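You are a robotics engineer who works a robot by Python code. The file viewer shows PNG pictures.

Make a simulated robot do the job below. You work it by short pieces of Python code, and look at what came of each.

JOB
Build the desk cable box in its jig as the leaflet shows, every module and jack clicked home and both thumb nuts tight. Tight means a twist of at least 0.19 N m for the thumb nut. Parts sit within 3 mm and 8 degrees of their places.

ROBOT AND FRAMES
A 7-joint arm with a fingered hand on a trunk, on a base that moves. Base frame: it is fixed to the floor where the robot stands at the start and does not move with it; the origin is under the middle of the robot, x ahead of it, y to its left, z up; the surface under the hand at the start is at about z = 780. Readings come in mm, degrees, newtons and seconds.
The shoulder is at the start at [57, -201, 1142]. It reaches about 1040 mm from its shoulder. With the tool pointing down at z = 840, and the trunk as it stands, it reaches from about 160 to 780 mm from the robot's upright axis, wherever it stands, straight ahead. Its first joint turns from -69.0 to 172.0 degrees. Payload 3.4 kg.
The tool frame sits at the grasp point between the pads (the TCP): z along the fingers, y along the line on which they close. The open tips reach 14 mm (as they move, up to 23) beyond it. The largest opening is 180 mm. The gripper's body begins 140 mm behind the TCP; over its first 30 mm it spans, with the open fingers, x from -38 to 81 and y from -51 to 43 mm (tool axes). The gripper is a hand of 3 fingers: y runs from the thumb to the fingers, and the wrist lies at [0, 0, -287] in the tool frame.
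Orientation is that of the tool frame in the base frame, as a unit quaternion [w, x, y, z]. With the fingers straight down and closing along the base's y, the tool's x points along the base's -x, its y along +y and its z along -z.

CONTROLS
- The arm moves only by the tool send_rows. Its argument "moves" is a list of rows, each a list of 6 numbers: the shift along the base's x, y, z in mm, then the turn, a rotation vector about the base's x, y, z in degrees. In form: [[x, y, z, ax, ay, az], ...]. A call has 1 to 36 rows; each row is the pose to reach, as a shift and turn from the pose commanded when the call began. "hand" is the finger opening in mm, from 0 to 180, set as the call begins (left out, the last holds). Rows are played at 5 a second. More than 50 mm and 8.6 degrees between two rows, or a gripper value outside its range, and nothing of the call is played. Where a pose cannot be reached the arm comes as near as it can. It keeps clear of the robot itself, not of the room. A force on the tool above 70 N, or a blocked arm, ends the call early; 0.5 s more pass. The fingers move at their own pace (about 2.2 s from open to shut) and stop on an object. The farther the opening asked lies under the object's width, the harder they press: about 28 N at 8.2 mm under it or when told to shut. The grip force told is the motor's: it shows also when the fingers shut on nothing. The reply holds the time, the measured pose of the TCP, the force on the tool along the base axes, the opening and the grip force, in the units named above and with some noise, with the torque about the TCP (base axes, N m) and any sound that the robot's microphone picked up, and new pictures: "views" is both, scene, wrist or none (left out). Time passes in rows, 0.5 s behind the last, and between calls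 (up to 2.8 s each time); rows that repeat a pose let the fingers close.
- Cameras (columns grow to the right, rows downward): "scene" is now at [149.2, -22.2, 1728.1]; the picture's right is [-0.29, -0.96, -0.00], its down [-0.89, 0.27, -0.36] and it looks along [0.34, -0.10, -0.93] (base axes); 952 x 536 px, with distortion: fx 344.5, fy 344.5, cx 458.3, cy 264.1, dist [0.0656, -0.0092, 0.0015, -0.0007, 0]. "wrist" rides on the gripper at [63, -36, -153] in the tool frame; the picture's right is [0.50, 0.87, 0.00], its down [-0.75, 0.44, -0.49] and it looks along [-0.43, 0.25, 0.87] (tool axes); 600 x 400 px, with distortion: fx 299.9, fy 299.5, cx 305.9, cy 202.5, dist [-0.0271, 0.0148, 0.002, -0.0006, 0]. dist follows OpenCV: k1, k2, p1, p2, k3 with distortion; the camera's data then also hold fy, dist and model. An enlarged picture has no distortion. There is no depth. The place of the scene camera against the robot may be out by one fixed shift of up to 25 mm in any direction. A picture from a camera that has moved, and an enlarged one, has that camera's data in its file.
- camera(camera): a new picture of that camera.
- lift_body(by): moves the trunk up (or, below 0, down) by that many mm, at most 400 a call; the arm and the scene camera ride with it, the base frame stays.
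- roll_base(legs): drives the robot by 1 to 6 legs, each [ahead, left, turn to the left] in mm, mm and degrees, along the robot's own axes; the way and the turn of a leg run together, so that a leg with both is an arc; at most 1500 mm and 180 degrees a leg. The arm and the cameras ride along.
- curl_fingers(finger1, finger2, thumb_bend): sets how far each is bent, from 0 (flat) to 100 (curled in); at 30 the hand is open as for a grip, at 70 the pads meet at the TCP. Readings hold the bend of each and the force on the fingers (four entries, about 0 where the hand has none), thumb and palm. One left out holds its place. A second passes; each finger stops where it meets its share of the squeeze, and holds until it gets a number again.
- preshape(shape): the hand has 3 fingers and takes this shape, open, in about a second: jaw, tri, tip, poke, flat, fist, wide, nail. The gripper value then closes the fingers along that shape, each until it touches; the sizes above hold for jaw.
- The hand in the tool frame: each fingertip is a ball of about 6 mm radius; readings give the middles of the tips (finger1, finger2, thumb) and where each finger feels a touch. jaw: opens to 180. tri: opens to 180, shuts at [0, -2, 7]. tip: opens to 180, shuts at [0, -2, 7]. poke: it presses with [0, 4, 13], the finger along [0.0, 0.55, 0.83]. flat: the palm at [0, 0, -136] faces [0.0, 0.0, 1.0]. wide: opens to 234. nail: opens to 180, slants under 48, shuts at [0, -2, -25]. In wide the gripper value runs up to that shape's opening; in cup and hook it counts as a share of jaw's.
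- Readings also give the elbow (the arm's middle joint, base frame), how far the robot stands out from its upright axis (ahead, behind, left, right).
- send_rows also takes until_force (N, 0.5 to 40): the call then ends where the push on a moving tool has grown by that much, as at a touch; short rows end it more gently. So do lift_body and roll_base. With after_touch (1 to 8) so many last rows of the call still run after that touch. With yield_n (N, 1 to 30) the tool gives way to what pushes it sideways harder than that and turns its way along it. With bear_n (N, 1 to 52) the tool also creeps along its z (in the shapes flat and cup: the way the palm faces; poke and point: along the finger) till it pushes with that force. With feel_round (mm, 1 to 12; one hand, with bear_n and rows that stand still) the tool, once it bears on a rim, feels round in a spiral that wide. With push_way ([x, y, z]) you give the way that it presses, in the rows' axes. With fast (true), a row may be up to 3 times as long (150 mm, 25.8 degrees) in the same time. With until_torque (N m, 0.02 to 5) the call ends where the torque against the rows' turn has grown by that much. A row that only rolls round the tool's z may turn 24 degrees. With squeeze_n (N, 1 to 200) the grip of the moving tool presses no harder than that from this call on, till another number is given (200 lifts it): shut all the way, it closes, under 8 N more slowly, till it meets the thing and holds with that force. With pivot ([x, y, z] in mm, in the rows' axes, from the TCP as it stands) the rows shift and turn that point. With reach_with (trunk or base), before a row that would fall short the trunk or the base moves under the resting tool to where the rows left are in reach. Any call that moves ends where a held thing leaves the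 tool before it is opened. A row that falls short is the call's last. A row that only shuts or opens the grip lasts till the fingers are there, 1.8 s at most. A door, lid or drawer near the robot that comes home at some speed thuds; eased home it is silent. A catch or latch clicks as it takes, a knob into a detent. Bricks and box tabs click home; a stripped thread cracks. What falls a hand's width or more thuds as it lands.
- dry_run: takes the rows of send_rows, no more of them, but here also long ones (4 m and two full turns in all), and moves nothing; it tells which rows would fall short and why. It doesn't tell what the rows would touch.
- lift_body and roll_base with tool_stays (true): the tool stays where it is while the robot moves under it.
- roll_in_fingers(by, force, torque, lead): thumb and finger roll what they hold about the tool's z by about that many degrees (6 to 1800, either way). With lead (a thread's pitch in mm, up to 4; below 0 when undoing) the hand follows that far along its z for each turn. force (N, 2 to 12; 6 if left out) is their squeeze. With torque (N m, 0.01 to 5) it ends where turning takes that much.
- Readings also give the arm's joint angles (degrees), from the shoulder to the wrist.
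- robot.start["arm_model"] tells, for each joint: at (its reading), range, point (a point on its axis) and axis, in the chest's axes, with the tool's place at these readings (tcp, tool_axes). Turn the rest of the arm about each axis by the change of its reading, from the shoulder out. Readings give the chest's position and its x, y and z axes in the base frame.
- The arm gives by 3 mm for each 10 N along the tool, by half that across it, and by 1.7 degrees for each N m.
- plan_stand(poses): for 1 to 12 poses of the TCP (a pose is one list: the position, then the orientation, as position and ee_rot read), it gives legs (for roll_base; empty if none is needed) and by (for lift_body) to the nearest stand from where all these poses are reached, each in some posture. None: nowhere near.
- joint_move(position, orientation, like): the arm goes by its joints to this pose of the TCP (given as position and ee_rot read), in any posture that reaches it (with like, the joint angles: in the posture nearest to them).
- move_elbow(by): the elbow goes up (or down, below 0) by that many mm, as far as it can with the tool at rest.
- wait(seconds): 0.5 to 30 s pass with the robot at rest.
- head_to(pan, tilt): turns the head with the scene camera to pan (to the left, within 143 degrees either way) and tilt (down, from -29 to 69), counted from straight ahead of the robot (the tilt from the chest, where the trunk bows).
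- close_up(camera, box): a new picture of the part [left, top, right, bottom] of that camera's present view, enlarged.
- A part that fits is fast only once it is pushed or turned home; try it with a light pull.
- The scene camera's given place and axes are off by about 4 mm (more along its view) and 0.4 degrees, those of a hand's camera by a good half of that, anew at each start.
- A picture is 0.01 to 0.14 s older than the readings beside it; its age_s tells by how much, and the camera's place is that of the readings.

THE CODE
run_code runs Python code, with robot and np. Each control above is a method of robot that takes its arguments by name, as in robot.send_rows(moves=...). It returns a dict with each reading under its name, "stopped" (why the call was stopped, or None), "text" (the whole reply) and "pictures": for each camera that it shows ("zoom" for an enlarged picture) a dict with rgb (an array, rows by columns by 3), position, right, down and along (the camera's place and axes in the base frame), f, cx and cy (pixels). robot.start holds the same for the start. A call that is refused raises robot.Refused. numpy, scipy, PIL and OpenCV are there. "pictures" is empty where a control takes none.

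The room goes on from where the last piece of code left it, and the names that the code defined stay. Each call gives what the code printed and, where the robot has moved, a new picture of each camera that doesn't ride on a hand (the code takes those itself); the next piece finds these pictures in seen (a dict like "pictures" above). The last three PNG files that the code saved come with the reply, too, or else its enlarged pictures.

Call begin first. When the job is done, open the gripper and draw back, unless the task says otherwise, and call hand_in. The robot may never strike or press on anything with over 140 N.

Request:
begin()

```text
The code runs in /workdir/runs/start0.
time_s: 0.0
position: [556.2, 99.6, 1114.7]
ee_rot: [-0.001, -0.001, 1.0, 0.001]
force: [0.1, -0.7, 0.4]
torque: [-0.02, 0.04, 0.02]
gripper_width: 179.8
grasp_force: 0.0
shape: jaw
bend: [30.0, 30.0, 30.0]
finger forces: [0.1, 0.1, 0.0, 0.1, 0.0, 0.0]
fingertips: [[82.6, 48.1, 7.4], [-83.1, 48.4, 6.9], [-0.5, -95.9, 7.4]]
joint angles: [110.9, 5.3, -66.6, 85.1, 102.7, -115.2, -4.6]
elbow: [428.3, -208.0, 1247.4]
trunk travel left (down, up): [-250.0, 292.0]
robot x, y, heading: [0.7, 0.7, -0.1]
stands out: [649.0, 256.0, 239.0, 284.0]
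chest position: [42.0, -2.6, 1144.6]
chest axes: [[0.9918, 0.0002, -0.1276], [0.0, 1.0, 0.0017], [0.1276, -0.0017, 0.9918]]
head pan, tilt: [-17.1, 68.8]
at 0 s; pictures: scene
```

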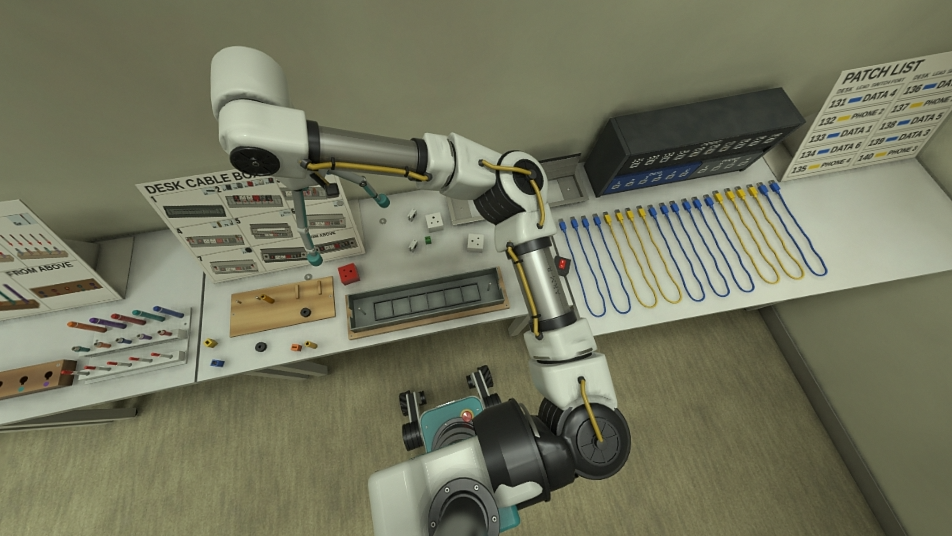

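```python
from PIL import Image
def save(p,name):
    Image.fromarray(np.asarray(p['rgb']).astype(np.uint8)).save(name)
print(robot.start.keys())
print(robot.start['arm_model'])
r=robot.close_up(camera='scene',box=[130,160,380,300]); save(r['pictures']['zoom'],'a.png')
r=robot.close_up(camera='scene',box=[320,170,600,350]); save(r['pictures']['zoom'],'b.png')
r=robot.camera(camera='wrist'); save(r['pictures']['wrist'],'c.png')
print({k:v for k,v in r['pictures']['wrist'].items() if k!='rgb'})
print(r.keys())
```

```text
dict_keys(['stopped', 'text', 'time_s', 'position', 'ee_rot', 'force', 'torque', 'gripper_width', 'grasp_force', 'shape', 'bend', 'finger forces', 'fingertips', 'joint angles', 'elbow', 'trunk travel left (down, up)', 'robot x, y, heading', 'stands out', 'chest position', 'chest axes', 'head pan, tilt', 'pictures', 'arm_model'])
{'at': [110.93, 5.32, -66.57, 85.05, 102.73, -115.22, -4.6], 'range': [[-66.0, 170.0], [-23.0, 147.0], [-147.0, 147.0], [2.0, 144.0], [-164.0, 164.0], [-115.0, 115.0], [-172.0, 172.0]], 'point': [[15.3, -124.1, 0.4], [15.2, -199.0, 0.5], [122.4, -209.6, 42.0], [370.5, -205.2, 151.8], [402.2, -108.0, 211.0], [471.7, 104.8, 323.4], [478.9, 104.6, 268.8]], 'axis': [[-0.0002, -1.0, 0.0017], [0.3611, -0.0017, -0.9325], [0.9285, -0.0923, 0.3597], [-0.3658, -0.3944, 0.843], [0.0163, 0.9029, 0.4295], [0.9883, -0.0797, 0.1301], [0.1303, -0.0026, -0.9915]], 'slides': [False, False, False, False, False, False, False], 'tcp': [509.2, 104.0, 38.6], 'tool_axes': [[-0.9915, -0.0005, -0.1303], [-0.0002, 1.0, -0.0026], [0.1303, -0.0026, -0.9915]]}
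{'position': array([ 494. ,   63.3, 1268. ]), 'right': array([-5.015e-01,  8.652e-01,  8.000e-04]), 'down': array([0.7535, 0.4362, 0.492 ]), 'along': array([ 0.4253,  0.2473, -0.8706]), 'f': 299.9, 'cx': 305.9, 'cy': 202.5, 'fy': 299.5, 'dist': array([-0.0271,  0.0148,  0.002 , -0.0006,  0.    ]), 'model': 'radial', 'age_s': 0.044}
dict_keys(['stopped', 'text', 'taken', 'pictures'])
at 0 s; pictures: a.png, b.png, c.png
```

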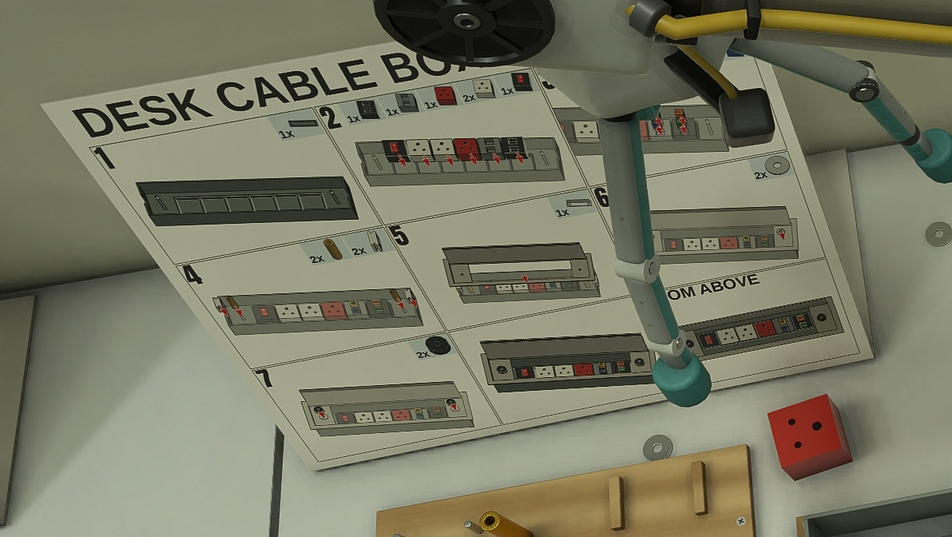

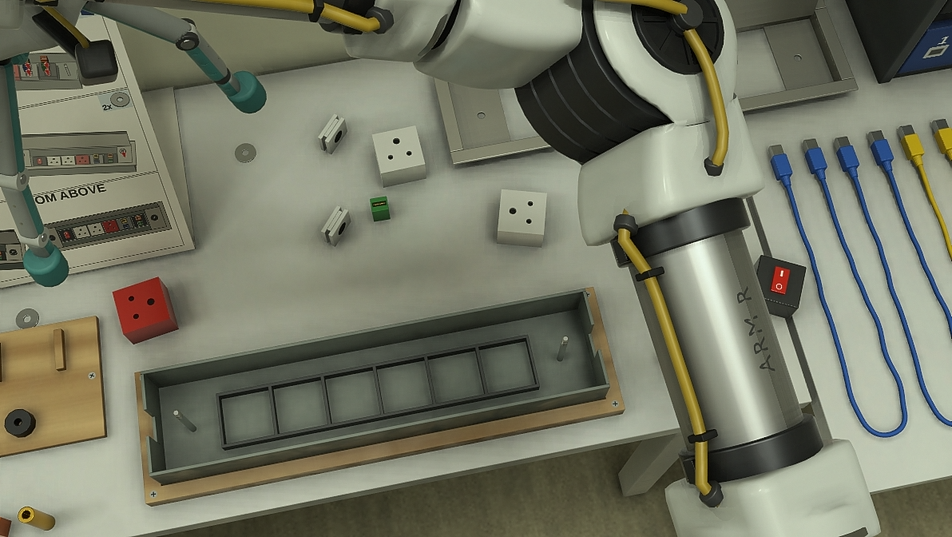

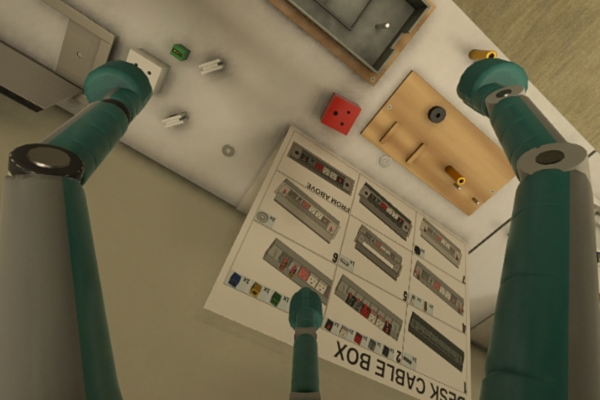

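```python
def zoom(cam,box,name,rot=0):
    r=robot.close_up(camera=cam,box=box); p=r['pictures']['zoom']
    im=Image.fromarray(np.asarray(p['rgb']).astype(np.uint8))
    if rot: im=im.rotate(rot,expand=True,resample=Image.BICUBIC)
    im.save(name); return p
p=zoom('wrist',[200,130,480,400],'a.png',0); print(p['rgb'].shape,{k:v for k,v in p.items() if k!='rgb'})
p=zoom('wrist',[220,220,350,320],'b.png',200)
p=zoom('wrist',[270,130,400,230],'c.png',200)
```

```text
(396, 600, 3) {'position': array([ 494. ,   63.3, 1268. ]), 'right': array([-5.015e-01,  8.652e-01,  8.000e-04]), 'down': array([0.7535, 0.4362, 0.492 ]), 'along': array([ 0.4253,  0.2473, -0.8706]), 'f': 434.9, 'cx': 249.6, 'cy': 106.6, 'age_s': 0.044}
at 0 s; pictures: a.png, b.png, c.png
```

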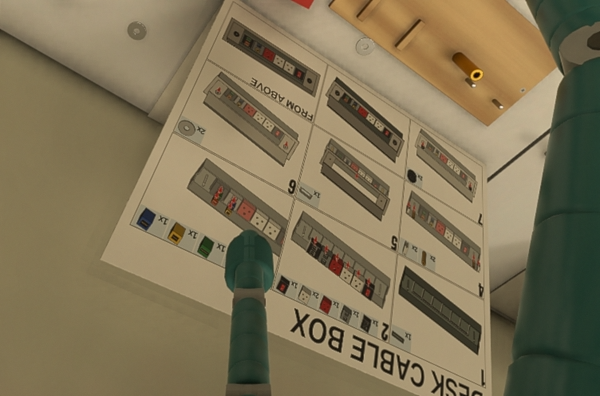

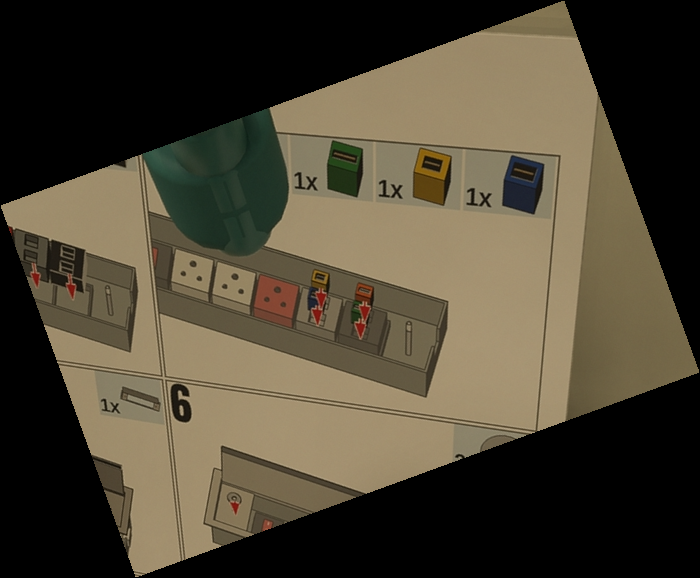

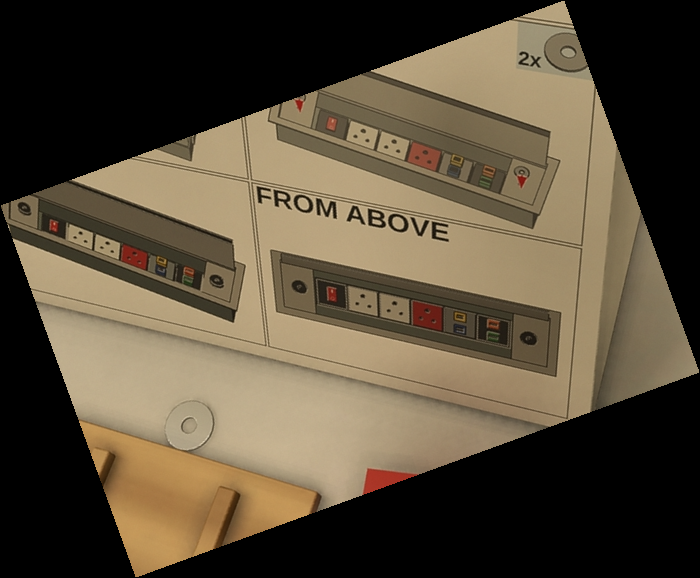

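```python
import cv2
from scipy.spatial.transform import Rotation as Rot
np.set_printoptions(precision=2,suppress=True,linewidth=160)
def ray(p,u,v):
    if 'dist' in p and p['dist'] is not None and np.any(p['dist']):
        K=np.array([[p['f'],0,p['cx']],[0,p.get('fy',p['f']),p['cy']],[0,0,1.]])
        x,y=cv2.undistortPoints(np.array([[[u,v]]],float),K,np.array(p['dist'],float))[0,0]
    else:
        x=(u-p['cx'])/p['f']; y=(v-p['cy'])/p.get('fy',p['f'])
    d=x*np.array(p['right'])+y*np.array(p['down'])+np.array(p['along'])
    return np.array(p['position'],float),d/np.linalg.norm(d)
def onz(p,u,v,z):
    o,d=ray(p,u,v); return o+d*(z-o[2])/d[2]
def proj(p,X):
    X=np.atleast_2d(np.array(X,float))-np.array(p['position'])
    c=np.stack([X@np.array(p['right']),X@np.array(p['down']),X@np.array(p['along'])],1)
    K=np.array([[p['f'],0,p['cx']],[0,p.get('fy',p['f']),p['cy']],[0,0,1.]])
    d=np.array(p['dist'],float) if 'dist' in p and p['dist'] is not None else np.zeros(5)
    return cv2.projectPoints(c,np.zeros(3),np.zeros(3),K,d)[0][:,0,:]
def tri(obs):
    A=np.zeros((3,3));b=np.zeros(3)
    for p,u,v in obs:
        o,d=ray(p,u,v); M=np.eye(3)-np.outer(d,d); A+=M;b+=M@o
    X=np.linalg.solve(A,b)
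    res=[np.linalg.norm(np.cross(X-ray(p,u,v)[0],ray(p,u,v)[1])) for p,u,v in obs]
    return X,np.array(res)
def q2R(q): return Rot.from_quat([q[1],q[2],q[3],q[0]])
def R2q(R):
    q=R.as_quat(); return [float(q[3]),float(q[0]),float(q[1]),float(q[2])]
S={}
def upd(r):
    S['r']=r
    if 'position' in r: S['p']=np.array(r['position'],float); S['R']=q2R(r['ee_rot'])
    return r
upd(robot.start)
p=robot.start['pictures']['scene']
for n,(u,v) in dict(boxL=(350,318),boxR=(503,288),red=(348,272),sw=(563,265),leafBL=(213,283),leafBR=(366,254),wood=(282,306),nut=(261,347),lid=(520,195)).items():
    print(n,onz(p,u,v,790))
print(robot.dry_run(moves=[[-200,-550,50,0,0,0]])['text'])
```

```text
boxL [429.77 201.31 790.  ]
boxR [ 386.81 -227.35  790.  ]
red [563.38 182.42 790.  ]
sw [ 401.81 -416.7   790.  ]
leafBL [640.3  539.41 790.  ]
leafBR [603.49 122.23 790.  ]
wood [518.11 370.34 790.  ]
nut [423.49 433.18 790.  ]
lid [ 659.18 -381.43  790.  ]
would fall short: row 1 (row 1: joint 1, 6 at its end (1 is at the shoulder); short by 82.0 mm and 0.0 degrees; another posture of the arm reaches the last pose; with reach_with the robot looks for a place from which the rows are in reach)
fingertips at the last pose, as now bent (base frame): [[272.0, -401.0, 1158.0], [438.0, -401.0, 1158.0], [355.0, -545.0, 1158.0]]
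at 0 s; pictures: scene
```

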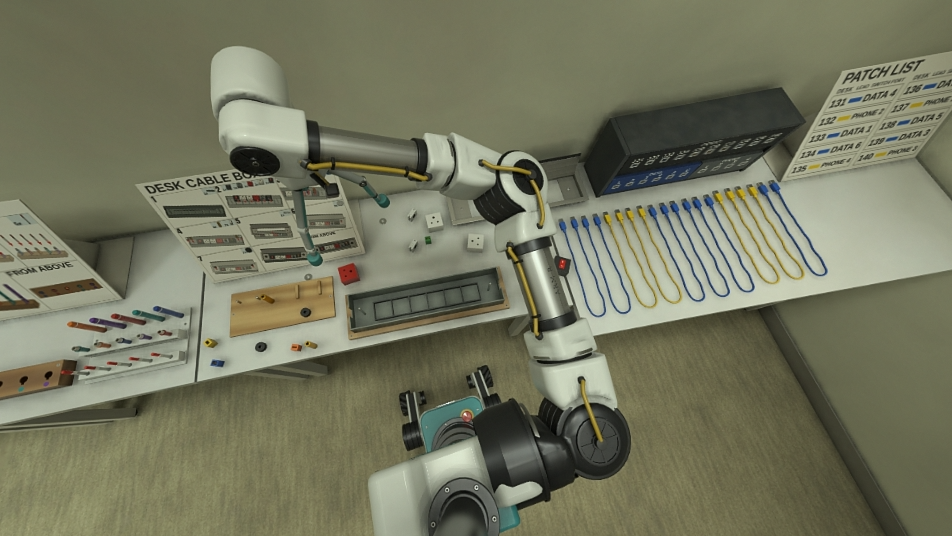

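```python
R0=q2R([0,0,1,0])
def Rz(a): return Rot.from_euler('z',a,degrees=True)
def Rdown(yaw): return Rz(yaw)*R0
def mkrows(dp,rv,step=40,astep=7.5):
    n=int(max(1,np.ceil(np.linalg.norm(dp)/step),np.ceil(np.linalg.norm(rv)/astep)))
    return [list(map(float,np.r_[dp*(i+1)/n,rv*(i+1)/n])) for i in range(n)]
def delta(pos,R):
    dp=np.array(pos,float)-S['p'] if pos is not None else np.zeros(3)
    rv=(R*S['R'].inv()).as_rotvec(degrees=True) if R is not None else np.zeros(3)
    return dp,rv
def dry(pos,R=None):
    dp,rv=delta(pos,R); rows=mkrows(dp,rv,80,15)
    return robot.dry_run(moves=rows)['text'].split('\n')[0]
for pos,yaw in [([500,-500,1115],0),([500,-500,1115],-45),([450,-600,1115],-60),([400,-650,1100],-90),([300,-650,1100],-90)]:
    print(pos,yaw,dry(pos,Rdown(yaw)))
```

```text
[500, -500, 1115] 0 every row is in reach
[500, -500, 1115] -45 every row is in reach
[450, -600, 1115] -60 every row is in reach
[400, -650, 1100] -90 would fall short: row 9, 10 (row 9: joint 1, 6 at its end (1 is at the shoulder); short by 67.0 mm and 8.0 degrees; another posture of the arm reaches the last pose; with reach_with the robot looks for a place from which the rows are in reach)
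[300, -650, 1100] -90 would fall short: row 7, 8, 9, 10 (row 7: joint 1, 6 at its end (1 is at the shoulder); short by 21.0 mm and 2.0 degrees; another posture of the arm reaches the last pose; with reach_with the robot looks for a place from which the rows are in reach)
at 0 s; pictures: scene
```

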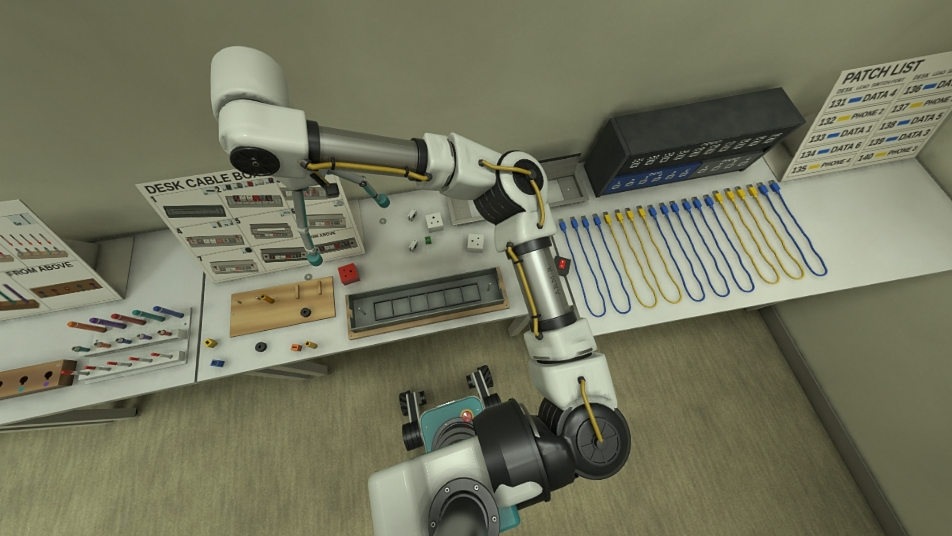

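```python
def brief(r):
    out=f"t={r.get('time_s')} pos={np.array(r['position'])} F={r['force']} T={r['torque']} w={r['gripper_width']} g={r['grasp_force']} stop={r['stopped']}"
    for k in r:
        if 'sound' in k or 'heard' in k or 'micro' in k: out+=f" {k}={r[k]}"
    return out
def send(rows,**kw):
    r=robot.send_rows(moves=[list(map(float,x)) for x in rows],**kw); upd(r); return r
def goto(pos=None,R=None,step=40,astep=7.5,hold=0,**kw):
    dp,rv=delta(pos,R); rows=mkrows(dp,rv,step,astep)
    if len(rows)+hold>36:
        mid=S['p']+dp/2; Rm=Rot.from_rotvec(rv/2,degrees=True)*S['R']
        r=goto(mid,Rm,step,astep,0,**kw)
        if r['stopped']: return r
        return goto(pos,R,step,astep,hold,**kw)
    rows+= [rows[-1]]*hold
    return send(rows,**kw)
r=goto([450,-600,1115],Rdown(-60)); print(r['text'])
```

```text
time_s: 4.9
position: [445.7, -599.7, 1116.2]
ee_rot: [-0.002, 0.501, 0.866, -0.002]
force: [1.1, -0.5, 0.2]
torque: [0.01, 0.0, -0.01]
gripper_width: 179.8
grasp_force: 0.1
shape: jaw
bend: [30.0, 30.0, 30.0]
finger forces: [0.0, 0.0, 0.0, 0.0, 0.0, 0.0]
fingertips: [[82.6, 48.1, 7.4], [-83.1, 48.4, 6.9], [-0.5, -95.9, 7.4]]
joint angles: [168.1, 76.0, -133.2, 92.1, 105.3, -116.2, -16.5]
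elbow: [116.7, -569.1, 1244.1]
joints allow a turn about the tool's z of: [190.0, -150.0]
trunk travel left (down, up): [-250.0, 292.0]
robot x, y, heading: [0.7, 0.7, -0.1]
stands out: [539.0, 256.0, 239.0, 656.0]
chest position: [39.3, -8.5, 1141.7]
chest axes: [[0.992, 0.0008, -0.1261], [0.0, 1.0, 0.0065], [0.1261, -0.0064, 0.992]]
head pan, tilt: [-17.1, 68.8]
at 5 s; pictures: scene
```

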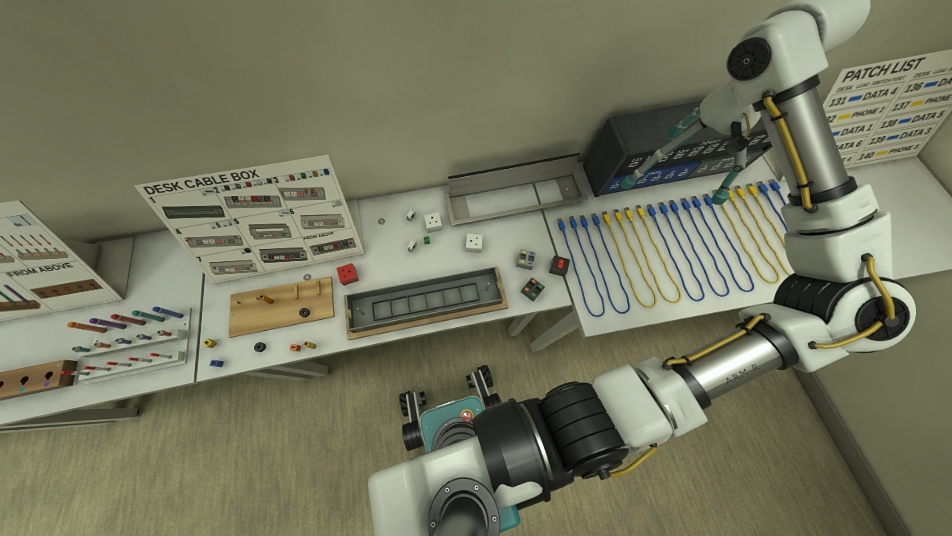

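```python
SC0=seen['scene']
p=zoom('scene',[210,165,345,225],'a.png')
p=zoom('scene',[160,215,300,285],'b.png')
p=zoom('scene',[245,200,375,275],'c.png')
```

```text
at 5 s; pictures: a.png, b.png, c.png
```

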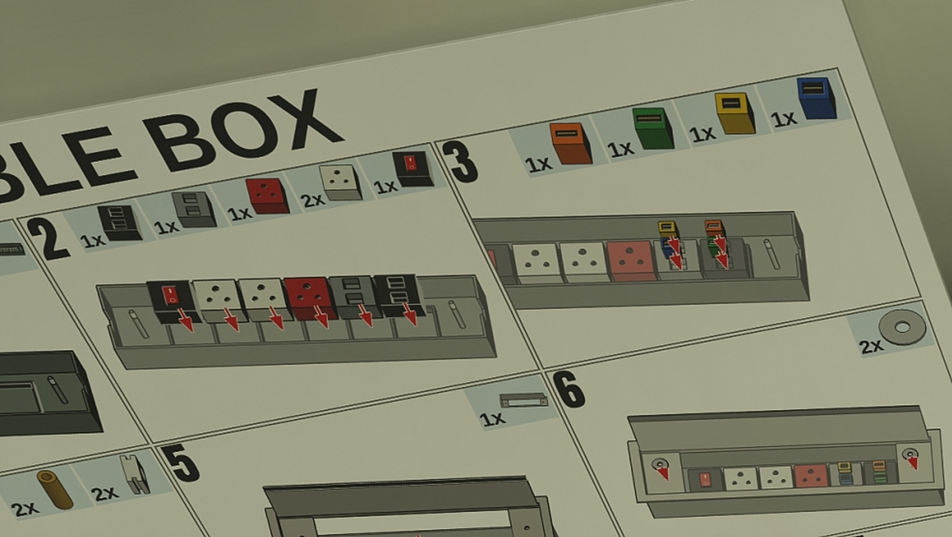

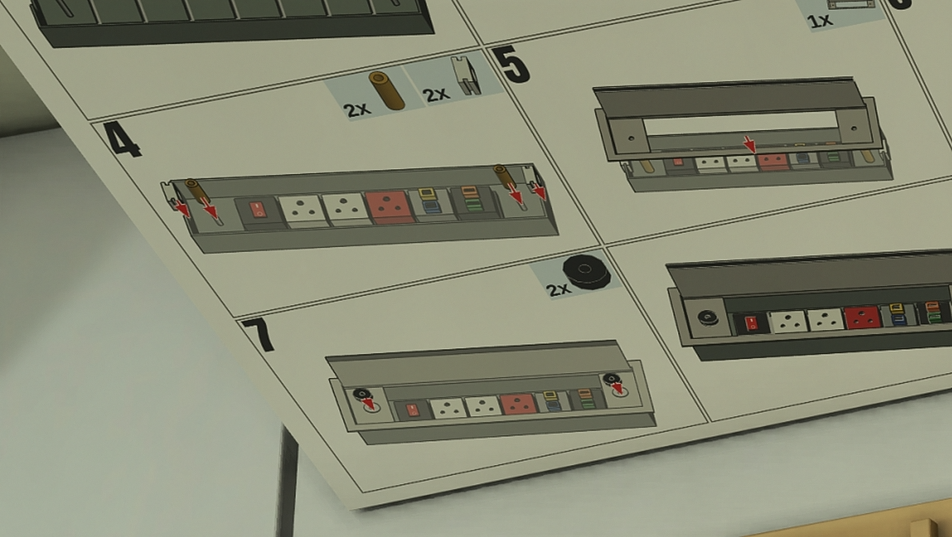

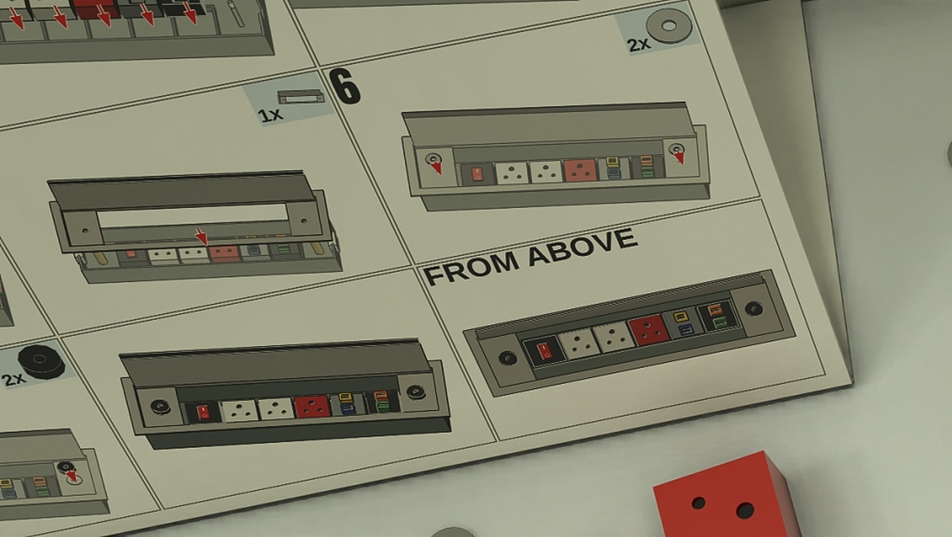

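```python
ZL=zoom('scene',[190,255,370,380],'a.png')
ZM=zoom('scene',[360,190,500,270],'b.png')
ZR=zoom('scene',[430,145,620,315],'c.png')
```

```text
at 5 s; pictures: a.png, b.png, c.png
```

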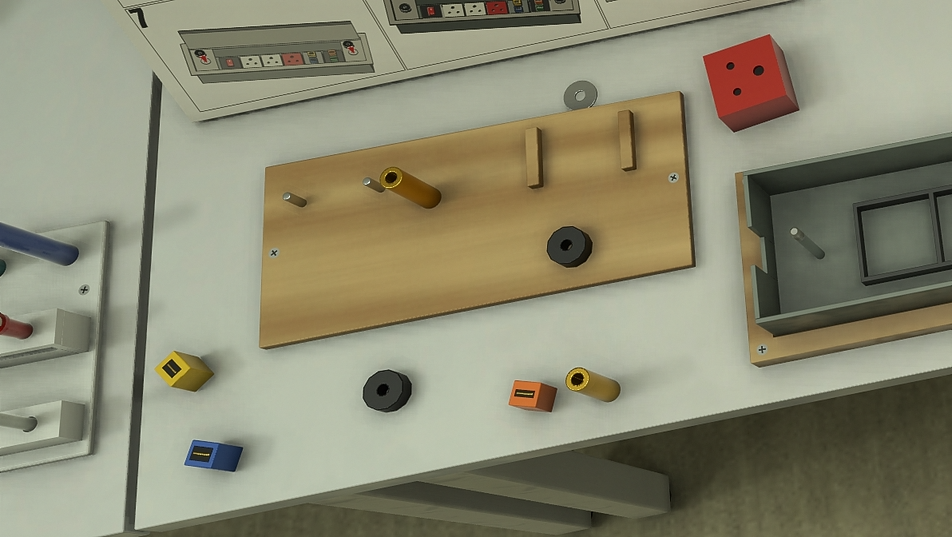

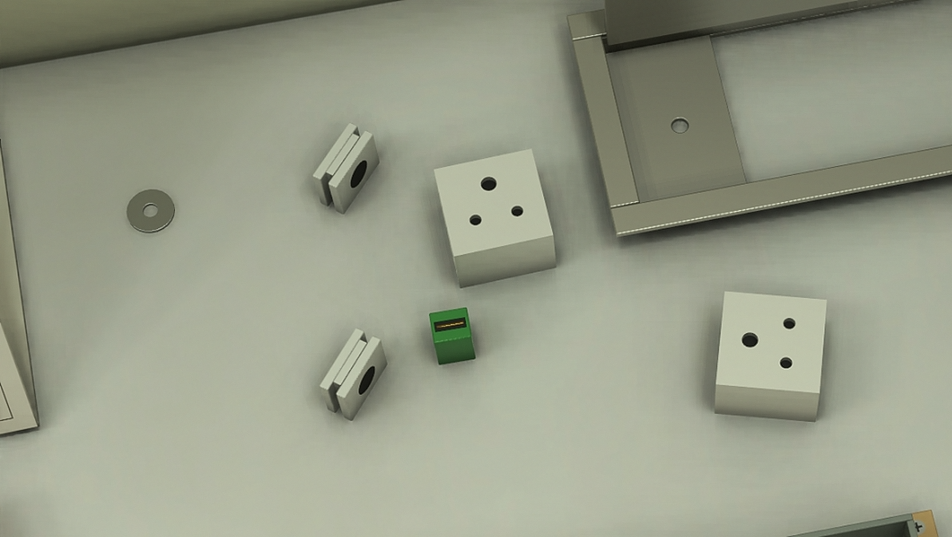

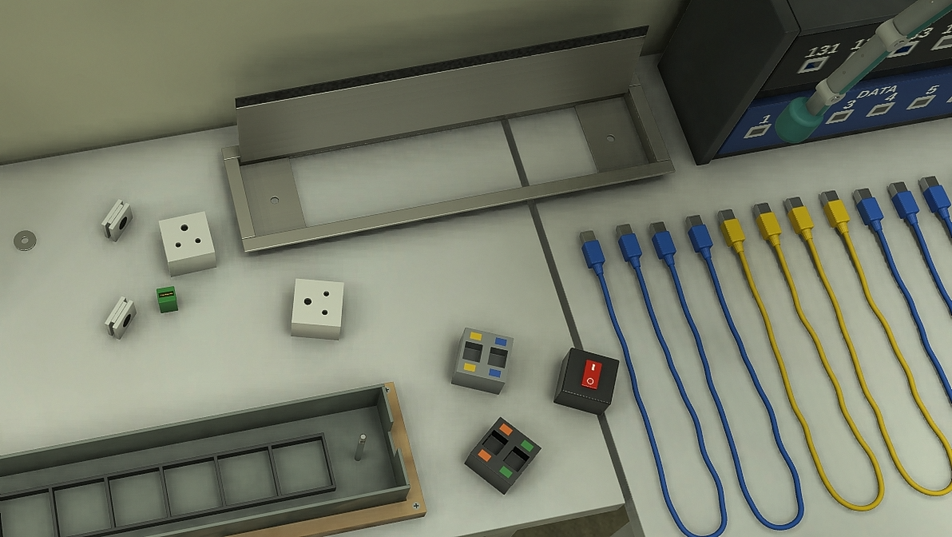

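```python
W0=robot.start['pictures'].get('wrist')
print(robot.start['pictures'].keys())
W0=dict(position=np.array([494.,63.3,1268.]),right=np.array([-0.5015,0.8652,0.0008]),down=np.array([0.7535,0.4362,0.492]),along=np.array([0.4253,0.2473,-0.8706]),f=299.9,fy=299.5,cx=305.9,cy=202.5,dist=np.array([-0.0271,0.0148,0.002,-0.0006,0]))
print(tri([(SC0,328,155),(W0,204,308)]))
print(tri([(SC0,365,253),(W0,290,126)]))
print(tri([(SC0,381,221),(W0,228,151)]))
print(tri([(SC0,307,277),(W0,385,161)]))
print(onz(SC0,360,200,780),onz(SC0,440,186,780),onz(SC0,200,381,780),onz(SC0,570,306,780))
print(dry([540,330,1090],Rdown(-30)))
```

```text
dict_keys(['scene', 'wrist'])
(array([ 706.65,   94.51, 1098.52]), array([5.45, 5.45]))
(array([622.5 , 116.84, 763.51]), array([8.59, 8.59]))
(array([684.56,  44.43, 824.17]), array([8.72, 8.72]))
(array([601.62, 302.41, 741.66]), array([5.93, 5.93]))
[795.01 100.38 780.  ] [ 771.   -155.11  780.  ] [386.95 584.61 780.  ] [ 284.2  -393.51  780.  ]
would fall short: row 12 (row 12: joint 2 at its end (1 is at the shoulder); short by 40.0 mm and 1.0 degrees; no clear posture reaches the last pose from here; it does with the base 100.0 mm ahead and 0.0 to the left; it does with the tool turned by [13.0, -7.0, 0.0] degrees about the base axes; with reach_with the robot looks for a place from which the rows are in reach)
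at 5 s; pictures: scene
```

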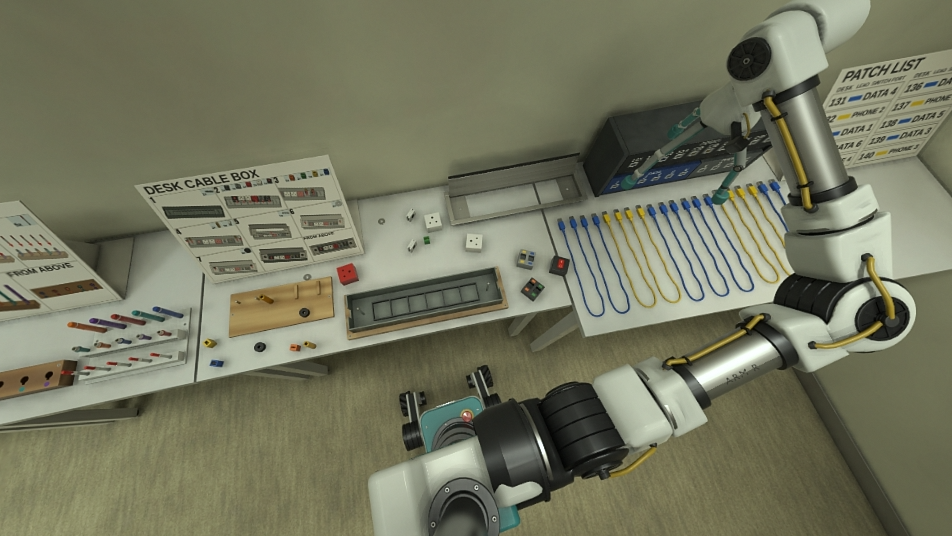

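```python
def Ry(a): return Rot.from_euler('y',a,degrees=True)
def Rx(a): return Rot.from_euler('x',a,degrees=True)
Rl=Rz(10)*Ry(-25)*Rdown(-30)
print(Rl.apply([0,0,1]),Rl.apply([-0.43,0.25,0.87]))
print(dry([510,270,1050],Rl))
r=goto([480,-100,1100],Rdown(-30)); print(brief(r))
print(dry([510,270,1050],Rl))
```

```text
[ 0.42  0.07 -0.91] [ 0.81  0.14 -0.58]
every row is in reach
t=8.8 pos=[ 481.1  -96.8 1098. ] F=[-0.1, -0.2, 0.4] T=[0.0, -0.02, -0.02] w=179.8 g=0.1 stop=None
every row is in reach
at 9 s; pictures: scene
```

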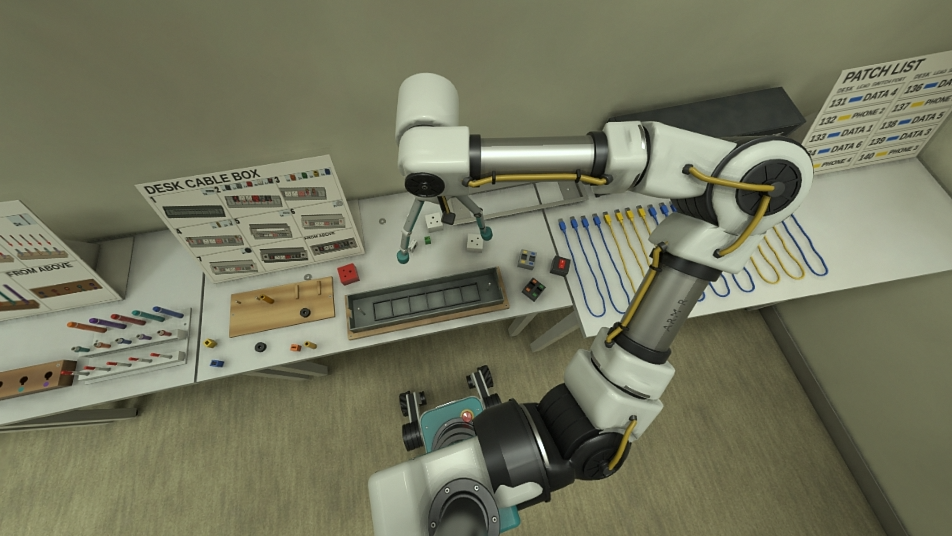

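```python
def wrist(name=None,rot=0):
    p=robot.camera(camera='wrist')['pictures']['wrist']
    if name:
        im=Image.fromarray(np.asarray(p['rgb']).astype(np.uint8))
        if rot: im=im.rotate(rot,expand=True)
        im.save(name)
    return p
W1=wrist('a.png')
r=goto([510,270,1050],Rl); print(brief(r))
W2=wrist('b.png')
```

```text
t=12.0 pos=[ 510.9  267.6 1050.6] F=[-0.1, -0.4, 0.1] T=[0.03, -0.01, 0.01] w=179.8 g=0.0 stop=None
at 12 s; pictures: scene, a.png, b.png
```

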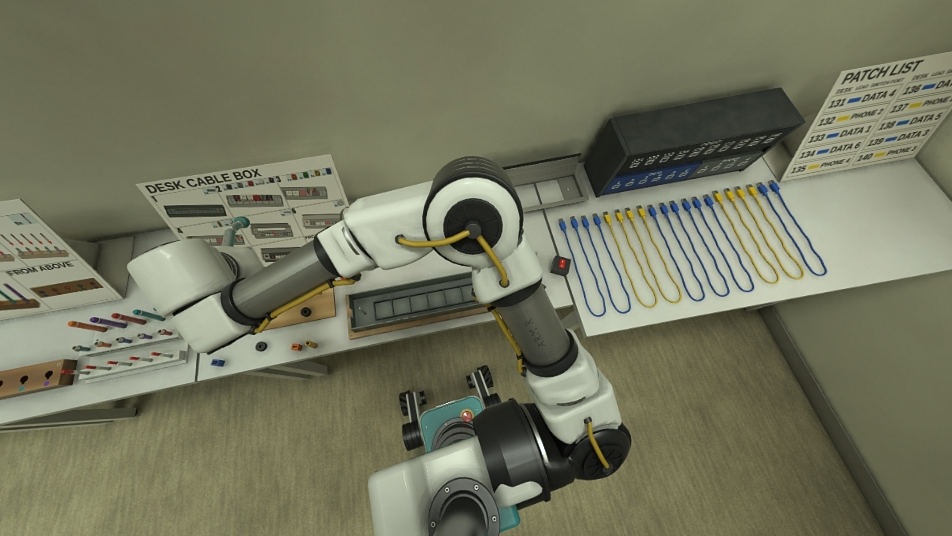

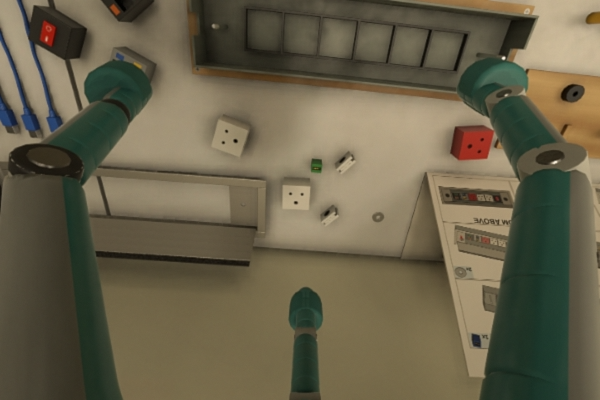

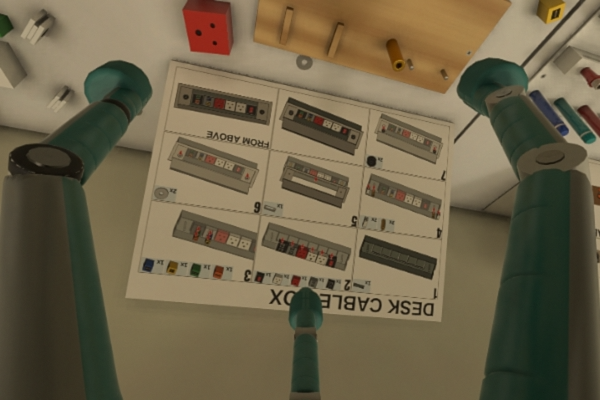

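```python
def zoomw(box,name,rot=180,scale=1.6):
    p=robot.close_up(camera='wrist',box=box)['pictures']['zoom']
    im=Image.fromarray(np.asarray(p['rgb']).astype(np.uint8))
    if scale!=1: im=im.resize((int(im.width*scale),int(im.height*scale)),Image.LANCZOS)
    if rot: im=im.rotate(rot,expand=True)
    im.save(name); return p
zoomw([172,68,277,138],'a.png')
zoomw([250,215,360,295],'b.png')
zoomw([138,200,262,285],'c.png');
```

```text
at 12 s; pictures: a.png, b.png, c.png
```

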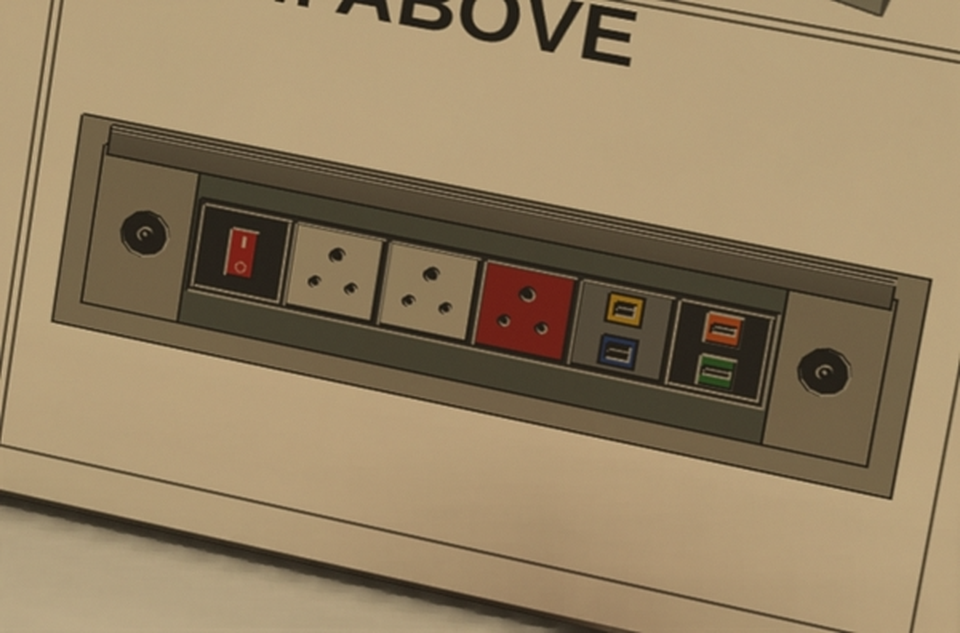

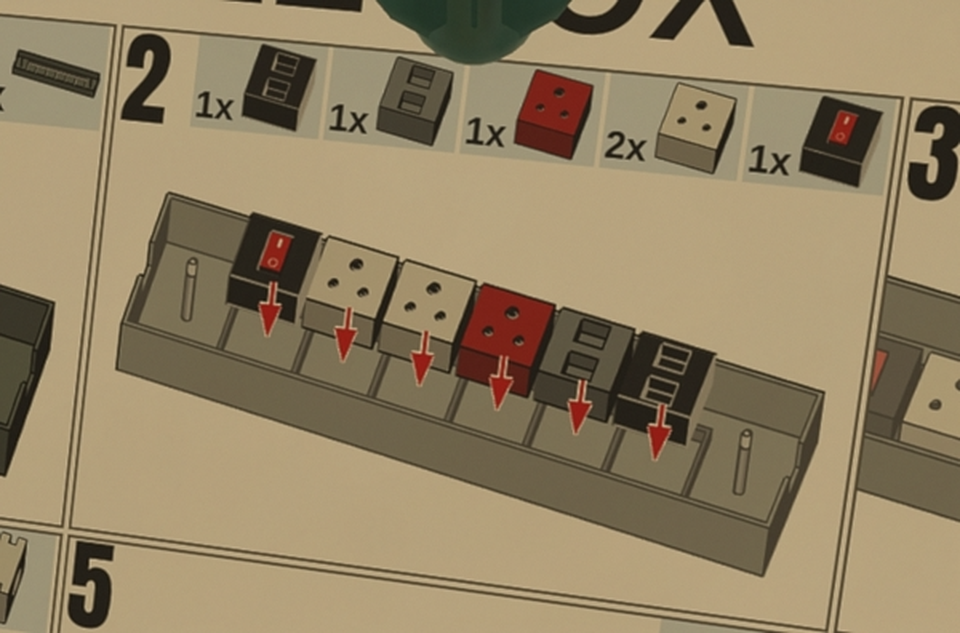

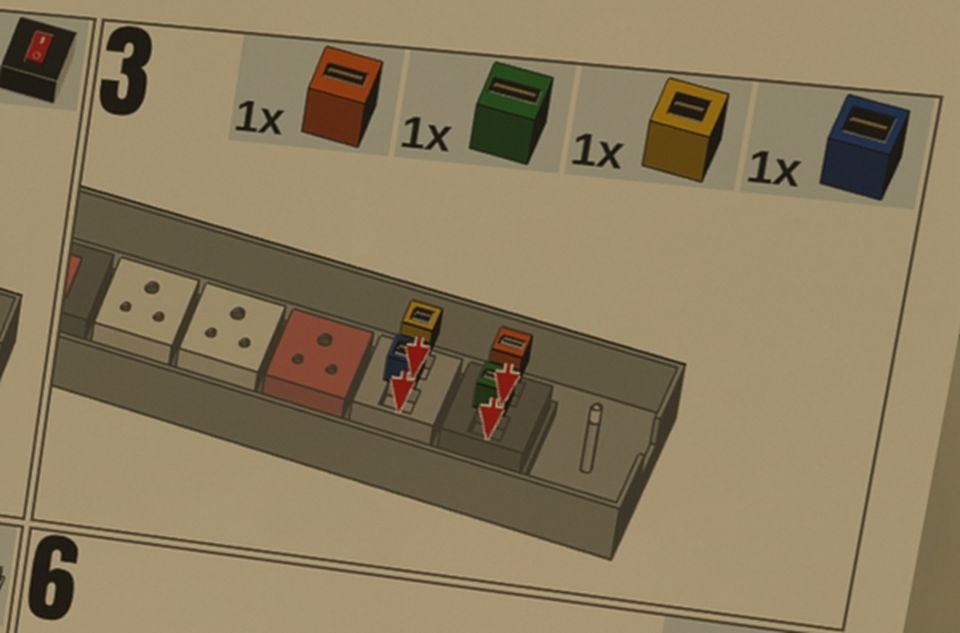

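```python
zoomw([355,168,450,236],'a.png')
zoomw([260,148,360,220],'b.png')
zoomw([275,90,450,175],'c.png');
```

```text
at 12 s; pictures: a.png, b.png, c.png
```

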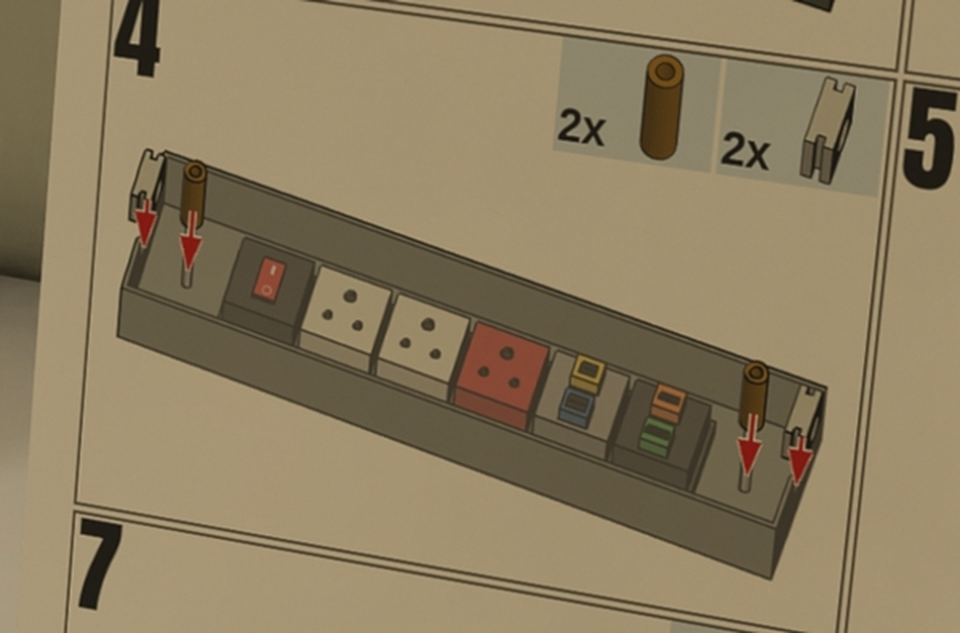

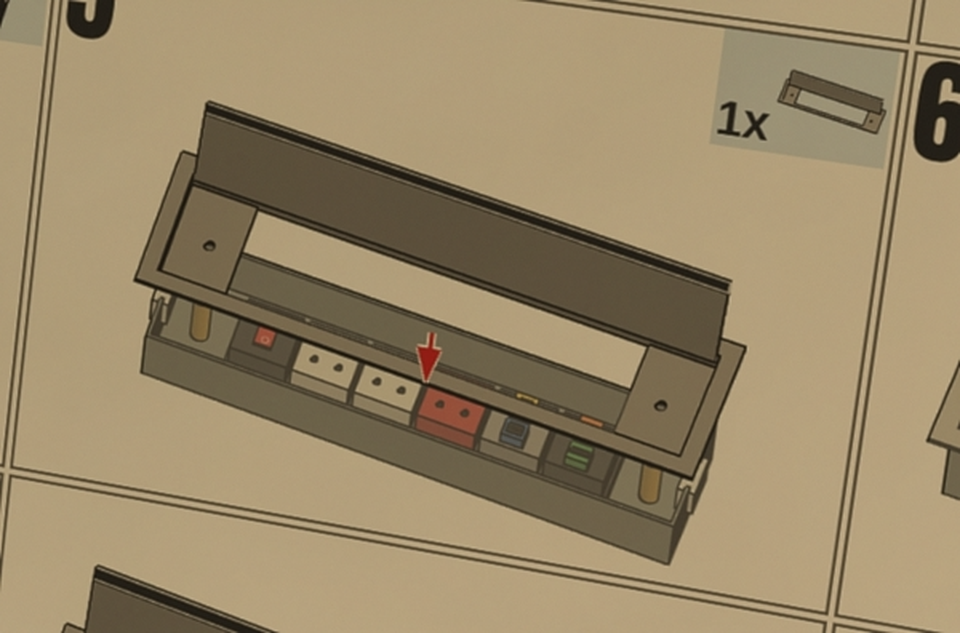

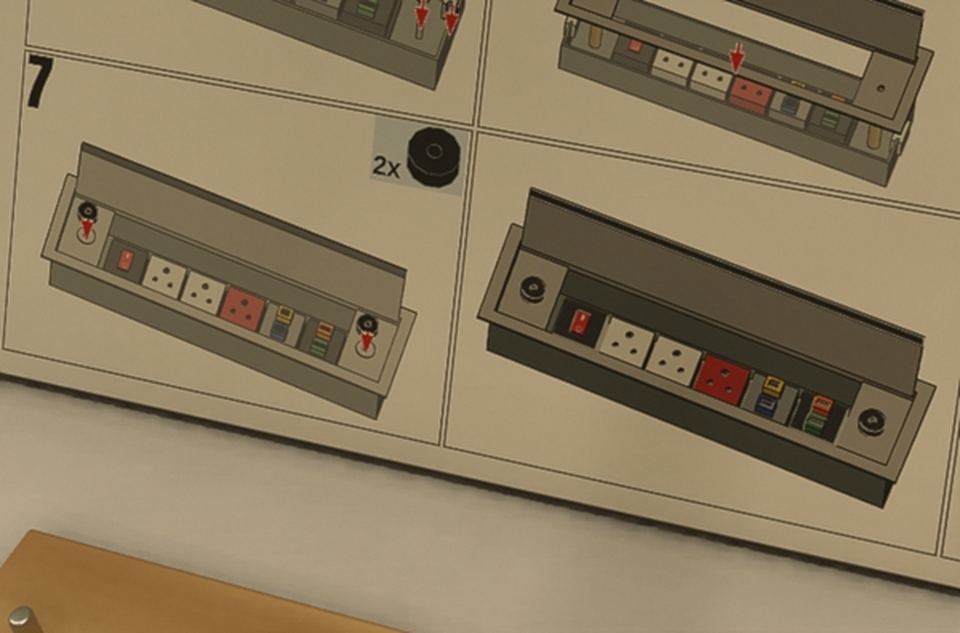

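```python
r=goto([430,0,1000],Rdown(-36)); print(brief(r))
W3=wrist('a.png')
Z=[[0,0,0,0,0,0]]
for w in [120,80,60,45,30,15,0]:
    r=send(Z*3,hand=w); print('jaw',w,r['gripper_width'],r['bend'],r['fingertips'])
    if w==45:
        wrist('b.png'); zoom('scene',[370,200,530,290],'c.png')
```

```text
t=14.4 pos=[ 431.5   -1.1 1002.5] F=[-0.5, -0.5, -0.2] T=[-0.05, 0.0, 0.0] w=179.8 g=0.1 stop=None
jaw 120 119.3 [43.0, 43.0, 43.0] [[57.1, 32.3, 7.3], [-57.9, 33.2, 7.4], [-0.6, -67.9, 7.3]]
jaw 80 79.8 [52.0, 52.0, 52.0] [[39.7, 23.1, 7.6], [-40.1, 22.3, 7.2], [-0.2, -46.1, 7.0]]
jaw 60 59.9 [57.0, 57.0, 57.0] [[31.7, 17.3, 7.7], [-30.5, 17.7, 7.3], [0.2, -36.7, 7.2]]
jaw 45 44.0 [60.0, 60.0, 60.0] [[23.7, 13.7, 7.9], [-24.2, 14.6, 8.1], [-0.6, -27.6, 6.6]]
jaw 30 31.2 [64.0, 64.0, 63.0] [[17.8, 9.3, 6.9], [-17.0, 10.3, 7.0], [-0.4, -20.5, 7.6]]
jaw 15 14.2 [67.0, 67.0, 67.0] [[11.1, 7.0, 7.7], [-11.5, 7.3, 7.1], [0.3, -14.4, 7.6]]
jaw 0 0.0 [70.0, 70.0, 72.0] [[3.3, 4.0, 6.7], [-3.2, 4.0, 6.7], [0.4, -1.1, 4.8]]
at 25 s; pictures: scene, a.png, b.png, c.png
```

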